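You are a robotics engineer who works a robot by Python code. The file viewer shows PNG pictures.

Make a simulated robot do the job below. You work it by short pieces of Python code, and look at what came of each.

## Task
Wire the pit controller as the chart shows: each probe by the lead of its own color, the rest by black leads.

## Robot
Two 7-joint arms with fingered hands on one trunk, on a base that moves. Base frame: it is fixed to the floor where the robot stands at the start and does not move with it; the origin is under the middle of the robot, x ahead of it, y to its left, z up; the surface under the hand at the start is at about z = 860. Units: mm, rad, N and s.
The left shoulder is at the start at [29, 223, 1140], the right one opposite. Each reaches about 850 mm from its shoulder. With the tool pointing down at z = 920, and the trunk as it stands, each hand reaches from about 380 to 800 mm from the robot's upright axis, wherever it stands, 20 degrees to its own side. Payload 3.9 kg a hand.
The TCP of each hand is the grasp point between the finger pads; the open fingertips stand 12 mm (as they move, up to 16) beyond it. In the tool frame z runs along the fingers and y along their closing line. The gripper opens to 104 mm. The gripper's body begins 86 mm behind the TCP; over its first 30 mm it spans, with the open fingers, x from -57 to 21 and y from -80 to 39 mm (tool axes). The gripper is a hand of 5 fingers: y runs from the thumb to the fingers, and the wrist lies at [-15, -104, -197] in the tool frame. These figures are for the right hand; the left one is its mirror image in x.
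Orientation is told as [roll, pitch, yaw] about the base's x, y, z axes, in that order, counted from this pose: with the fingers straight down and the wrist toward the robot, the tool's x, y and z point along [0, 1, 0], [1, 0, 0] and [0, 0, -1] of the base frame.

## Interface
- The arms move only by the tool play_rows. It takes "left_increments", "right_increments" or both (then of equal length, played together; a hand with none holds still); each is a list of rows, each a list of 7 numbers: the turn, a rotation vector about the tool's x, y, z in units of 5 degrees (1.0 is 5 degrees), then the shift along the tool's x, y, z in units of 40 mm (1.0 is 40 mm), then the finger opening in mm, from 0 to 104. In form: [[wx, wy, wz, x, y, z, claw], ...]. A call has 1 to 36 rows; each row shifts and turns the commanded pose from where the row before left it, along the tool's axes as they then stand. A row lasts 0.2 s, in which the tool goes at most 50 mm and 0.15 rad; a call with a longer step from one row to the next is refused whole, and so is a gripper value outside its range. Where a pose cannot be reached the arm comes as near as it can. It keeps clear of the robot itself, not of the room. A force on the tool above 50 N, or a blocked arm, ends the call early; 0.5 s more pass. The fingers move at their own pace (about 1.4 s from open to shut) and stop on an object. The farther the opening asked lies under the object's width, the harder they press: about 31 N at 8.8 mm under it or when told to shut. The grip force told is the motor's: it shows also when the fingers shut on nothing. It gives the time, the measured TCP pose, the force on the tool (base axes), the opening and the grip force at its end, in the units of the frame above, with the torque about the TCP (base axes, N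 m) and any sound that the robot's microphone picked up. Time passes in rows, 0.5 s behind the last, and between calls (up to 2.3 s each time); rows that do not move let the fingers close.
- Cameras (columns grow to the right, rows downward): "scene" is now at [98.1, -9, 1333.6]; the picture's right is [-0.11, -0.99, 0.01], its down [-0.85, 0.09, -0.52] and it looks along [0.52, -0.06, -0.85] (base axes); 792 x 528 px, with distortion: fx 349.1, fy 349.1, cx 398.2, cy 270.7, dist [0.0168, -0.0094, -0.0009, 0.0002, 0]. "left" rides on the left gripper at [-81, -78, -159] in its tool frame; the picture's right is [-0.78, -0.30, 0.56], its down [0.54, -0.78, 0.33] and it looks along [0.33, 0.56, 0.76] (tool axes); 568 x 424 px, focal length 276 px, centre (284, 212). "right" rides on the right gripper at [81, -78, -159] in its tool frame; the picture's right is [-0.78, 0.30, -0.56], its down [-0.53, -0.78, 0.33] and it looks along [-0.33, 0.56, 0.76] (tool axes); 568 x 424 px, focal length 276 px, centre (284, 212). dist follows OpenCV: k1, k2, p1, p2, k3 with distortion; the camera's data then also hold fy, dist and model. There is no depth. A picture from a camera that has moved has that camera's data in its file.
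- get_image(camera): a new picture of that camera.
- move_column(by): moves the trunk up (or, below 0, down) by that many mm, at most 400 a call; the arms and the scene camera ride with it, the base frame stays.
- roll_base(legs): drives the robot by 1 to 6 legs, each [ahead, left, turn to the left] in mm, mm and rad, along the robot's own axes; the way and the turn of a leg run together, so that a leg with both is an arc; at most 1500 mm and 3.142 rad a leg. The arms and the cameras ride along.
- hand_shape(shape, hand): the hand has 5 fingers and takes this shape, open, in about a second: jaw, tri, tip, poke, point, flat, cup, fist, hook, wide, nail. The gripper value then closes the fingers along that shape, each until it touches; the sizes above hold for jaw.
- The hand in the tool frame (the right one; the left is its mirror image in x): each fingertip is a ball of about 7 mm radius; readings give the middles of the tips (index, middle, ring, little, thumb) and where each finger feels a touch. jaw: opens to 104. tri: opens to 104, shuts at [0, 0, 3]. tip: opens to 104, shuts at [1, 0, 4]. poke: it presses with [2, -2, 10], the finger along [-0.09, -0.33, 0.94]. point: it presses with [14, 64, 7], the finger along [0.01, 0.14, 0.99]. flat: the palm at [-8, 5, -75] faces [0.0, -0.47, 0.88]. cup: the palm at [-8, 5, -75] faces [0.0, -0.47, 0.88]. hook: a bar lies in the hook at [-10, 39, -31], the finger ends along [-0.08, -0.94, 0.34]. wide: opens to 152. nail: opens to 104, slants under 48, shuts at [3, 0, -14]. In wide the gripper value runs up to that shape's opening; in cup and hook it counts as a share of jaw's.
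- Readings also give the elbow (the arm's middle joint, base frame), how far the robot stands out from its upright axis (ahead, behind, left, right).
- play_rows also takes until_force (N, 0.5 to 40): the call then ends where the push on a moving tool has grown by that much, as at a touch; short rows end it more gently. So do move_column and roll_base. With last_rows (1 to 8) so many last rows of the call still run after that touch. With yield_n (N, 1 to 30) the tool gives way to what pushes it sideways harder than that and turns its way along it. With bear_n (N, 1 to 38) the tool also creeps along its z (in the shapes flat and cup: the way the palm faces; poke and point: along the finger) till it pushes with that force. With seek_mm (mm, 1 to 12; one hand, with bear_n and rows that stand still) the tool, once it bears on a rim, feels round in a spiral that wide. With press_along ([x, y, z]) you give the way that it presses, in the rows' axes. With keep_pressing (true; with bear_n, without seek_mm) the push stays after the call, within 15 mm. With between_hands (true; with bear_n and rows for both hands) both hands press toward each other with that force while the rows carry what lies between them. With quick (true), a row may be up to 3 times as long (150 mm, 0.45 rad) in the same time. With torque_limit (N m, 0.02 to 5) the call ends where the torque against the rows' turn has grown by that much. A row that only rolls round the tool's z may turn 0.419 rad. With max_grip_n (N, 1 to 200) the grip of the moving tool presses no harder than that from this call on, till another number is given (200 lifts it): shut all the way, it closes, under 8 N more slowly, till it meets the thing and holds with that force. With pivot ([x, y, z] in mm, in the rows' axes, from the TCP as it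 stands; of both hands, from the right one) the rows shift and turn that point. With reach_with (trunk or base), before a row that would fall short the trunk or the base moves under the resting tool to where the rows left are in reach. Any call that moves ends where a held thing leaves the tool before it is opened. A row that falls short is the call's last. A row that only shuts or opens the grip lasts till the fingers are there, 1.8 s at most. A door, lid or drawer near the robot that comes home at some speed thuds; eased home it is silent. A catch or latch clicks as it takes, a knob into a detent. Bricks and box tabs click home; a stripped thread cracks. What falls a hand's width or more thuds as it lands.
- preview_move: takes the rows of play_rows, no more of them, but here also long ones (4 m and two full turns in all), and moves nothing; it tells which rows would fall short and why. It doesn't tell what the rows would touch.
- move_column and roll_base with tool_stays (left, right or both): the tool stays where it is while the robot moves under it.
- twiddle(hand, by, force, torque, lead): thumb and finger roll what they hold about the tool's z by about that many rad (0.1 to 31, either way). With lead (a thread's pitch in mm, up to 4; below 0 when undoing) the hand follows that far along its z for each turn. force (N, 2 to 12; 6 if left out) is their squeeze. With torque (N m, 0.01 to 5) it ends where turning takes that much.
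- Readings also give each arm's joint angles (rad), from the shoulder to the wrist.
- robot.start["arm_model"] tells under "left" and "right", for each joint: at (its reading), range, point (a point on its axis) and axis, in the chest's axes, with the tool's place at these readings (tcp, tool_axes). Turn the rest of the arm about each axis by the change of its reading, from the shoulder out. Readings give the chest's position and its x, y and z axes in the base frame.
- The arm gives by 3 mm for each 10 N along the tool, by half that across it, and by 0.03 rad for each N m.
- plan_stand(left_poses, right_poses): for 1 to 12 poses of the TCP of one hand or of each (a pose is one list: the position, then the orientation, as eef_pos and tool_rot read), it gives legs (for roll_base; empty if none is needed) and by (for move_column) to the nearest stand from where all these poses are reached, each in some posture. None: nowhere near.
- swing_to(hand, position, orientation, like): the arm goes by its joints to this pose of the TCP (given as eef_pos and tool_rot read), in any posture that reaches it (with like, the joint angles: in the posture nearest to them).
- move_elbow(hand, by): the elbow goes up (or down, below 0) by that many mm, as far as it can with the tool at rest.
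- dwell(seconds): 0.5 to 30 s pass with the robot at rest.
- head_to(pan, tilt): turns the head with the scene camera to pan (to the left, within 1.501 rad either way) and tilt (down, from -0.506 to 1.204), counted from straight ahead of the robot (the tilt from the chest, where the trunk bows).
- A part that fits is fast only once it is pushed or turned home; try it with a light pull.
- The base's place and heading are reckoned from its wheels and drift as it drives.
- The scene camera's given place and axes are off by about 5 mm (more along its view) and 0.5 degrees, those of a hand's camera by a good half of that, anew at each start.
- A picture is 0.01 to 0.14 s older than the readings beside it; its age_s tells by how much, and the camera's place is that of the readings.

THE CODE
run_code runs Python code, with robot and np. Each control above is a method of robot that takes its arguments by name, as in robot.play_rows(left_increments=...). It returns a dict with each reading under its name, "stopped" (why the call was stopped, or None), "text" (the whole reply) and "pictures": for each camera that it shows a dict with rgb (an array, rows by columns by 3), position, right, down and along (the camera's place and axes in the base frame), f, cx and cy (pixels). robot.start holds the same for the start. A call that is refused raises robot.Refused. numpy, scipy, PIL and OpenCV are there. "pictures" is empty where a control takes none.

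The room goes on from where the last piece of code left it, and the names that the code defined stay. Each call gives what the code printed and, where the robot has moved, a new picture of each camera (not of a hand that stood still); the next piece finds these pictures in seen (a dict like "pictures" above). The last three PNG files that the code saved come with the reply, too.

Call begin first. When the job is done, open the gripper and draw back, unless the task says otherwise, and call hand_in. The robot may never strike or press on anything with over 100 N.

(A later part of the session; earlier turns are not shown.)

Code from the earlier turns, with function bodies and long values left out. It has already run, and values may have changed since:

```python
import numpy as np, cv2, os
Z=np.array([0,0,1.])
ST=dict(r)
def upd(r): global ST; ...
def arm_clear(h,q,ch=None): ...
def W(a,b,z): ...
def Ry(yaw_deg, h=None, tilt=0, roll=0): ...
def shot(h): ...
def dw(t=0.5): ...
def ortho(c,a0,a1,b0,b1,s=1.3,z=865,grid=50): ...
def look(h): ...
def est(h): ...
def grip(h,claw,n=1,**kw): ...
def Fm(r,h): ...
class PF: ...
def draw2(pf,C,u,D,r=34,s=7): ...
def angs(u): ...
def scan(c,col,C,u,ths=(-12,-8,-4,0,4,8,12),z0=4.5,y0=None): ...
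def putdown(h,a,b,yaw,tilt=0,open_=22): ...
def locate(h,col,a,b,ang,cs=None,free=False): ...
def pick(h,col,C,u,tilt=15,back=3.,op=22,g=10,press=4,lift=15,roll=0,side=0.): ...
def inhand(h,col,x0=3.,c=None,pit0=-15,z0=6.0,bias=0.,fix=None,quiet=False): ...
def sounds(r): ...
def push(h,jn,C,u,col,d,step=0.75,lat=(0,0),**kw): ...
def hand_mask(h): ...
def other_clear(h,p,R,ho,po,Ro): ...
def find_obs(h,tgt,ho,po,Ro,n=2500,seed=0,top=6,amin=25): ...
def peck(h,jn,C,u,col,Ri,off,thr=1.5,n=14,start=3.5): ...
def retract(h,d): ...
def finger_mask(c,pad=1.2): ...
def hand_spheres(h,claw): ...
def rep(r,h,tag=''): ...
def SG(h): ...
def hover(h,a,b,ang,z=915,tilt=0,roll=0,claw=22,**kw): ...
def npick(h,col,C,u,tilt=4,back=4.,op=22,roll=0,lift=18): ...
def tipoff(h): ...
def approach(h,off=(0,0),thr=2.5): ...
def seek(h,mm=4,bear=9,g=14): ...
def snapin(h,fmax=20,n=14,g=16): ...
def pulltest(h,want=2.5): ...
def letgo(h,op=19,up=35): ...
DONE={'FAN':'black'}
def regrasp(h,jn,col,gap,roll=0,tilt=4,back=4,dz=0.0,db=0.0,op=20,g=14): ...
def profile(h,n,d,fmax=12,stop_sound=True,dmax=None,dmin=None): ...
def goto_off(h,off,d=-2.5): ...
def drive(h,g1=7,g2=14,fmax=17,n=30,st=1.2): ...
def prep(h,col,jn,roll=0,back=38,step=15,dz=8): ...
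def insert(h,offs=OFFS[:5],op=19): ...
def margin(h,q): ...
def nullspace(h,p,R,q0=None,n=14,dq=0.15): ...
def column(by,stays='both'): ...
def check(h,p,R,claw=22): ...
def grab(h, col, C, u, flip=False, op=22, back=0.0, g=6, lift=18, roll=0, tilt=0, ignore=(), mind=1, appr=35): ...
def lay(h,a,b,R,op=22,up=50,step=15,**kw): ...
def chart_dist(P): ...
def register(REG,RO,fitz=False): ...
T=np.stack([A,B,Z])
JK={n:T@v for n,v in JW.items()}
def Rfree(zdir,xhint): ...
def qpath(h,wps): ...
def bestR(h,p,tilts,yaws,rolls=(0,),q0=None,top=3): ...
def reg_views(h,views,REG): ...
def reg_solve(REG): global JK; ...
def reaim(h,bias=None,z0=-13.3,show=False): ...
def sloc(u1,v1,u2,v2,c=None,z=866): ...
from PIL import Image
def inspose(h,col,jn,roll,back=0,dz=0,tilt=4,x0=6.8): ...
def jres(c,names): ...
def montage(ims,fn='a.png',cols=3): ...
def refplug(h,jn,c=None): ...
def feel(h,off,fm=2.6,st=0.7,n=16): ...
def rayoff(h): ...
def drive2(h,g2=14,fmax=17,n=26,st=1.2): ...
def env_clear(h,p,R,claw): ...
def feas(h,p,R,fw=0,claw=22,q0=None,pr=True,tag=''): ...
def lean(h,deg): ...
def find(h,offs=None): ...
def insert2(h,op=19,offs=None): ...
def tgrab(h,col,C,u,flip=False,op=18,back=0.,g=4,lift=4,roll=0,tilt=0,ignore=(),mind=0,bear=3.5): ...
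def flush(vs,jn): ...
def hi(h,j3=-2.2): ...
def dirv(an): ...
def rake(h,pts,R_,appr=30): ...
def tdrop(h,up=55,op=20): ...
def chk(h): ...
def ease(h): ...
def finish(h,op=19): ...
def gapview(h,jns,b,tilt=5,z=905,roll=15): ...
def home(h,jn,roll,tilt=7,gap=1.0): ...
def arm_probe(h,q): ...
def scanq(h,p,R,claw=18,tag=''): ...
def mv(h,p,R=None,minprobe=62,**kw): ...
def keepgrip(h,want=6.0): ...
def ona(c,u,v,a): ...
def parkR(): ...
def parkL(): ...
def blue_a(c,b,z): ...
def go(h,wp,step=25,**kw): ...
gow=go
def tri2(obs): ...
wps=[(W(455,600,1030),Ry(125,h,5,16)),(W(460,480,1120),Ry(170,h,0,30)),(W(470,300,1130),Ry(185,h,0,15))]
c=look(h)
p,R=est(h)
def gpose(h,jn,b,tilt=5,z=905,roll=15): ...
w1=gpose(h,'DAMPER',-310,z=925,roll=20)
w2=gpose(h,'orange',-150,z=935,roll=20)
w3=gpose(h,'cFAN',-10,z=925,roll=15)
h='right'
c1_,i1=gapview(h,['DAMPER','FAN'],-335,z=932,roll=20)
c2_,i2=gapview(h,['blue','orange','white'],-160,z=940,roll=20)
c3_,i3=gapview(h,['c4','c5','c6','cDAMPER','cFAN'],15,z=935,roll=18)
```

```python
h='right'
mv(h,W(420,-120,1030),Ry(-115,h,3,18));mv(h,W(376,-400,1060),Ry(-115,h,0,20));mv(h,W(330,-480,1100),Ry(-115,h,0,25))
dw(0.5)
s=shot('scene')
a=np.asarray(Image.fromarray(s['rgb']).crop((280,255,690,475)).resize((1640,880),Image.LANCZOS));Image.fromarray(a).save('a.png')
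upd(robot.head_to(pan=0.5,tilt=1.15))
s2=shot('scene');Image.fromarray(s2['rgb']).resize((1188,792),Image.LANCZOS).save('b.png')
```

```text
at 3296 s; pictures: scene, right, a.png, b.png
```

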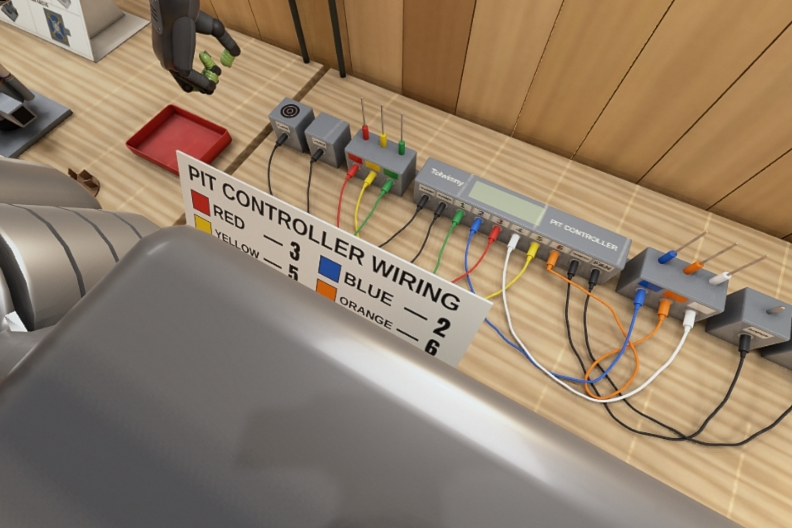

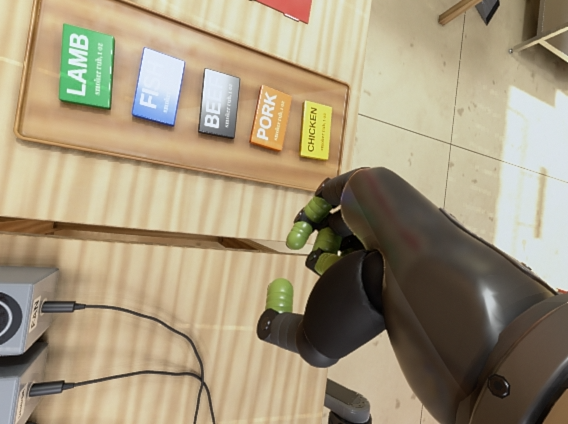

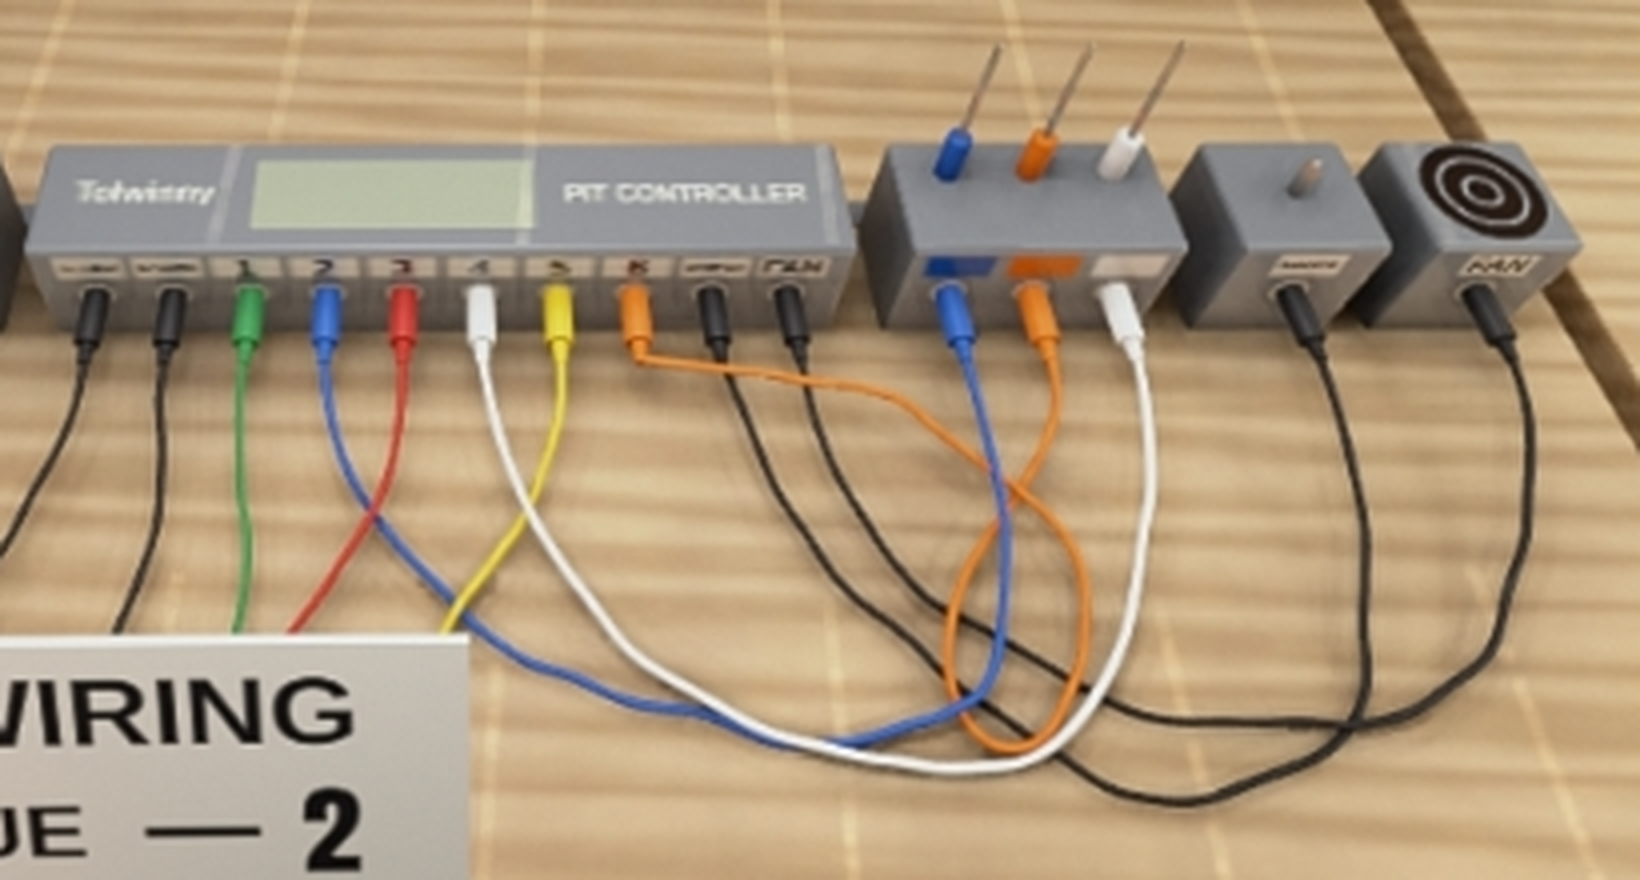

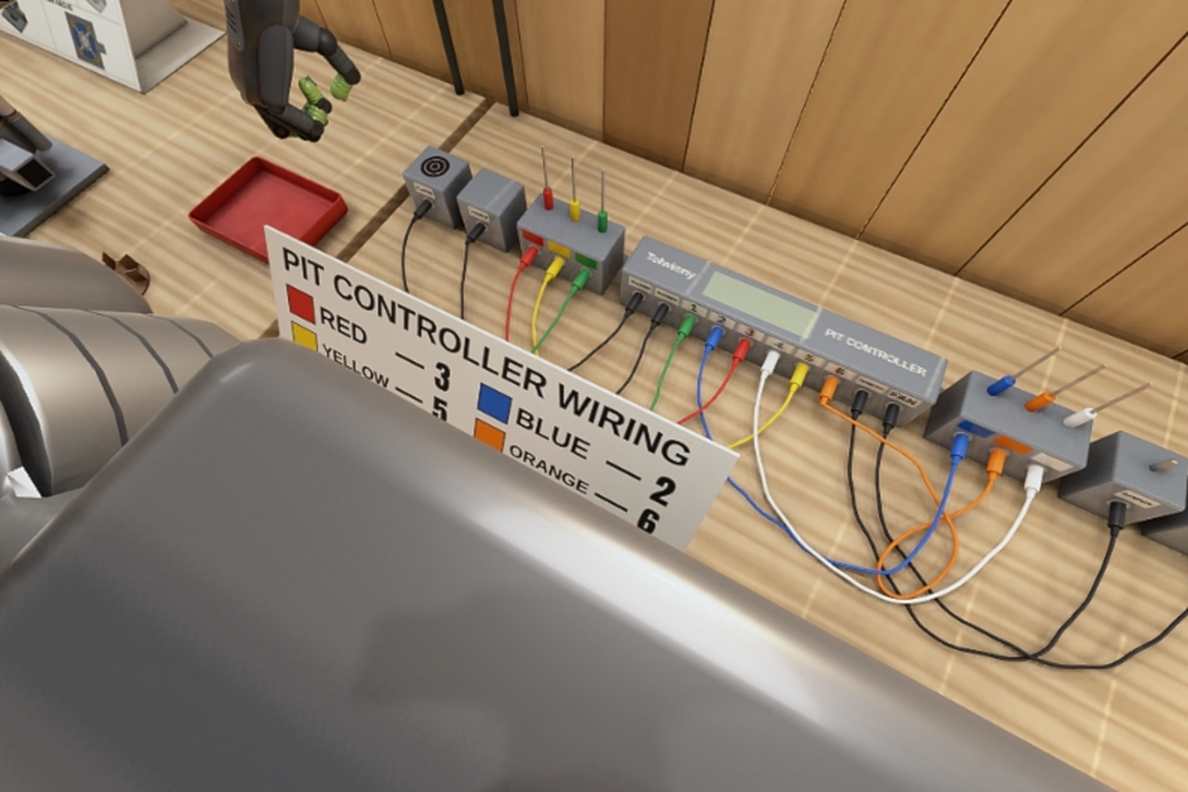

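```python
upd(robot.head_to(pan=0.0,tilt=0.85))
h='left';mv(h,W(420,660,1200),Ry(160,h,0,40))
for h in ('left','right'):
    grip(h,100,2);p,R=est(h);print(h,(T@p).round(),ST[h+'_gripper_width'],ST[h+'_ft_force'],round(arm_clear(h,ST[h+'_joint angles'])),{k:round(v) for k,v in env_clear(h,p,R,100).items() if v<150})
r=dw(3.0)
s=shot('scene');Image.fromarray(s['rgb']).resize((1584,1056),Image.LANCZOS).save('a.png')
```

```text
left [ 421.  660. 1201.] 94.9 [0.7, -0.1, 0.1] 231 {'chart': 146}
right [ 331. -478. 1103.] 94.3 [-1.4, 0.0, 0.0] 324 {}
at 3309 s; pictures: scene, right, left, a.png
```

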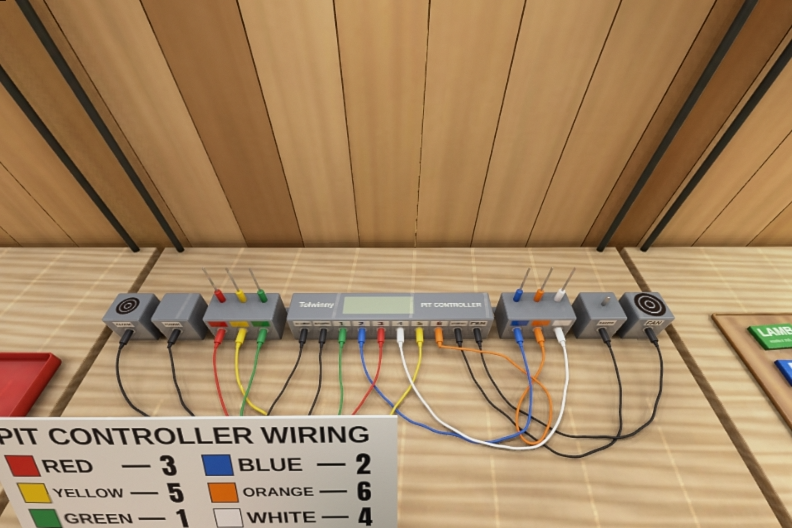

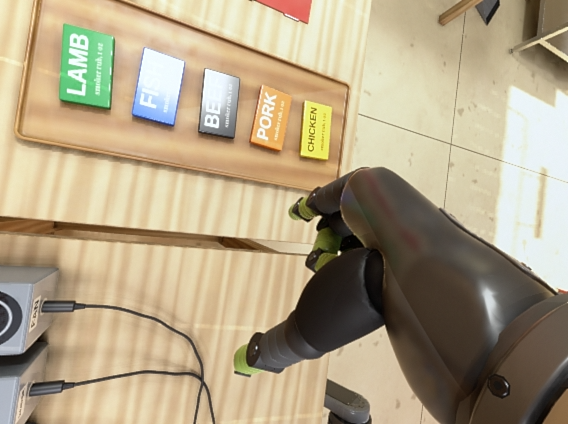

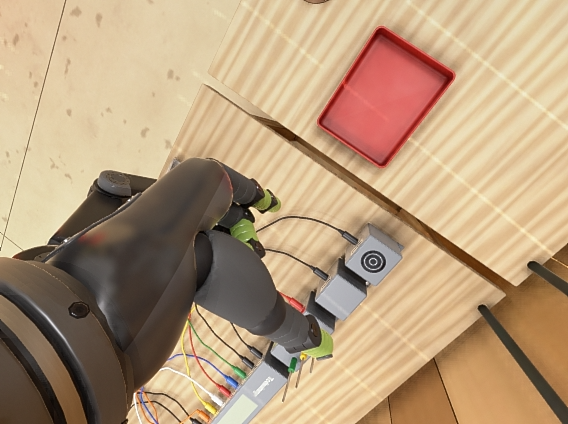

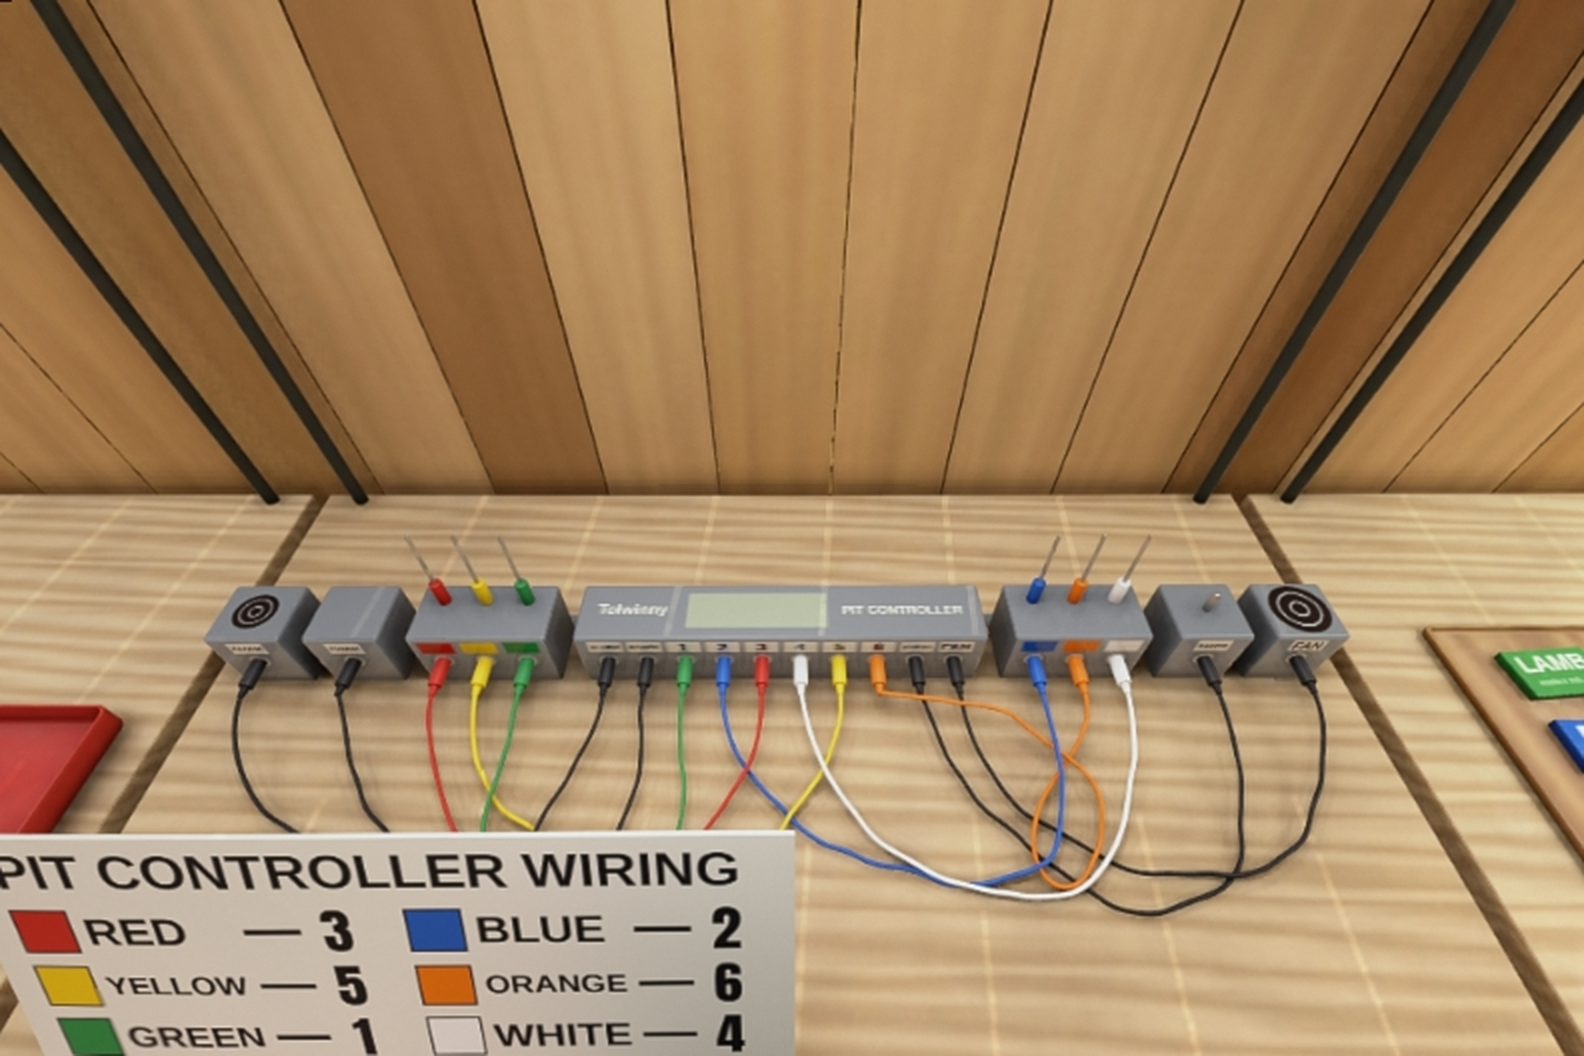

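Request:
hand_in()

```text
Handed in.
```

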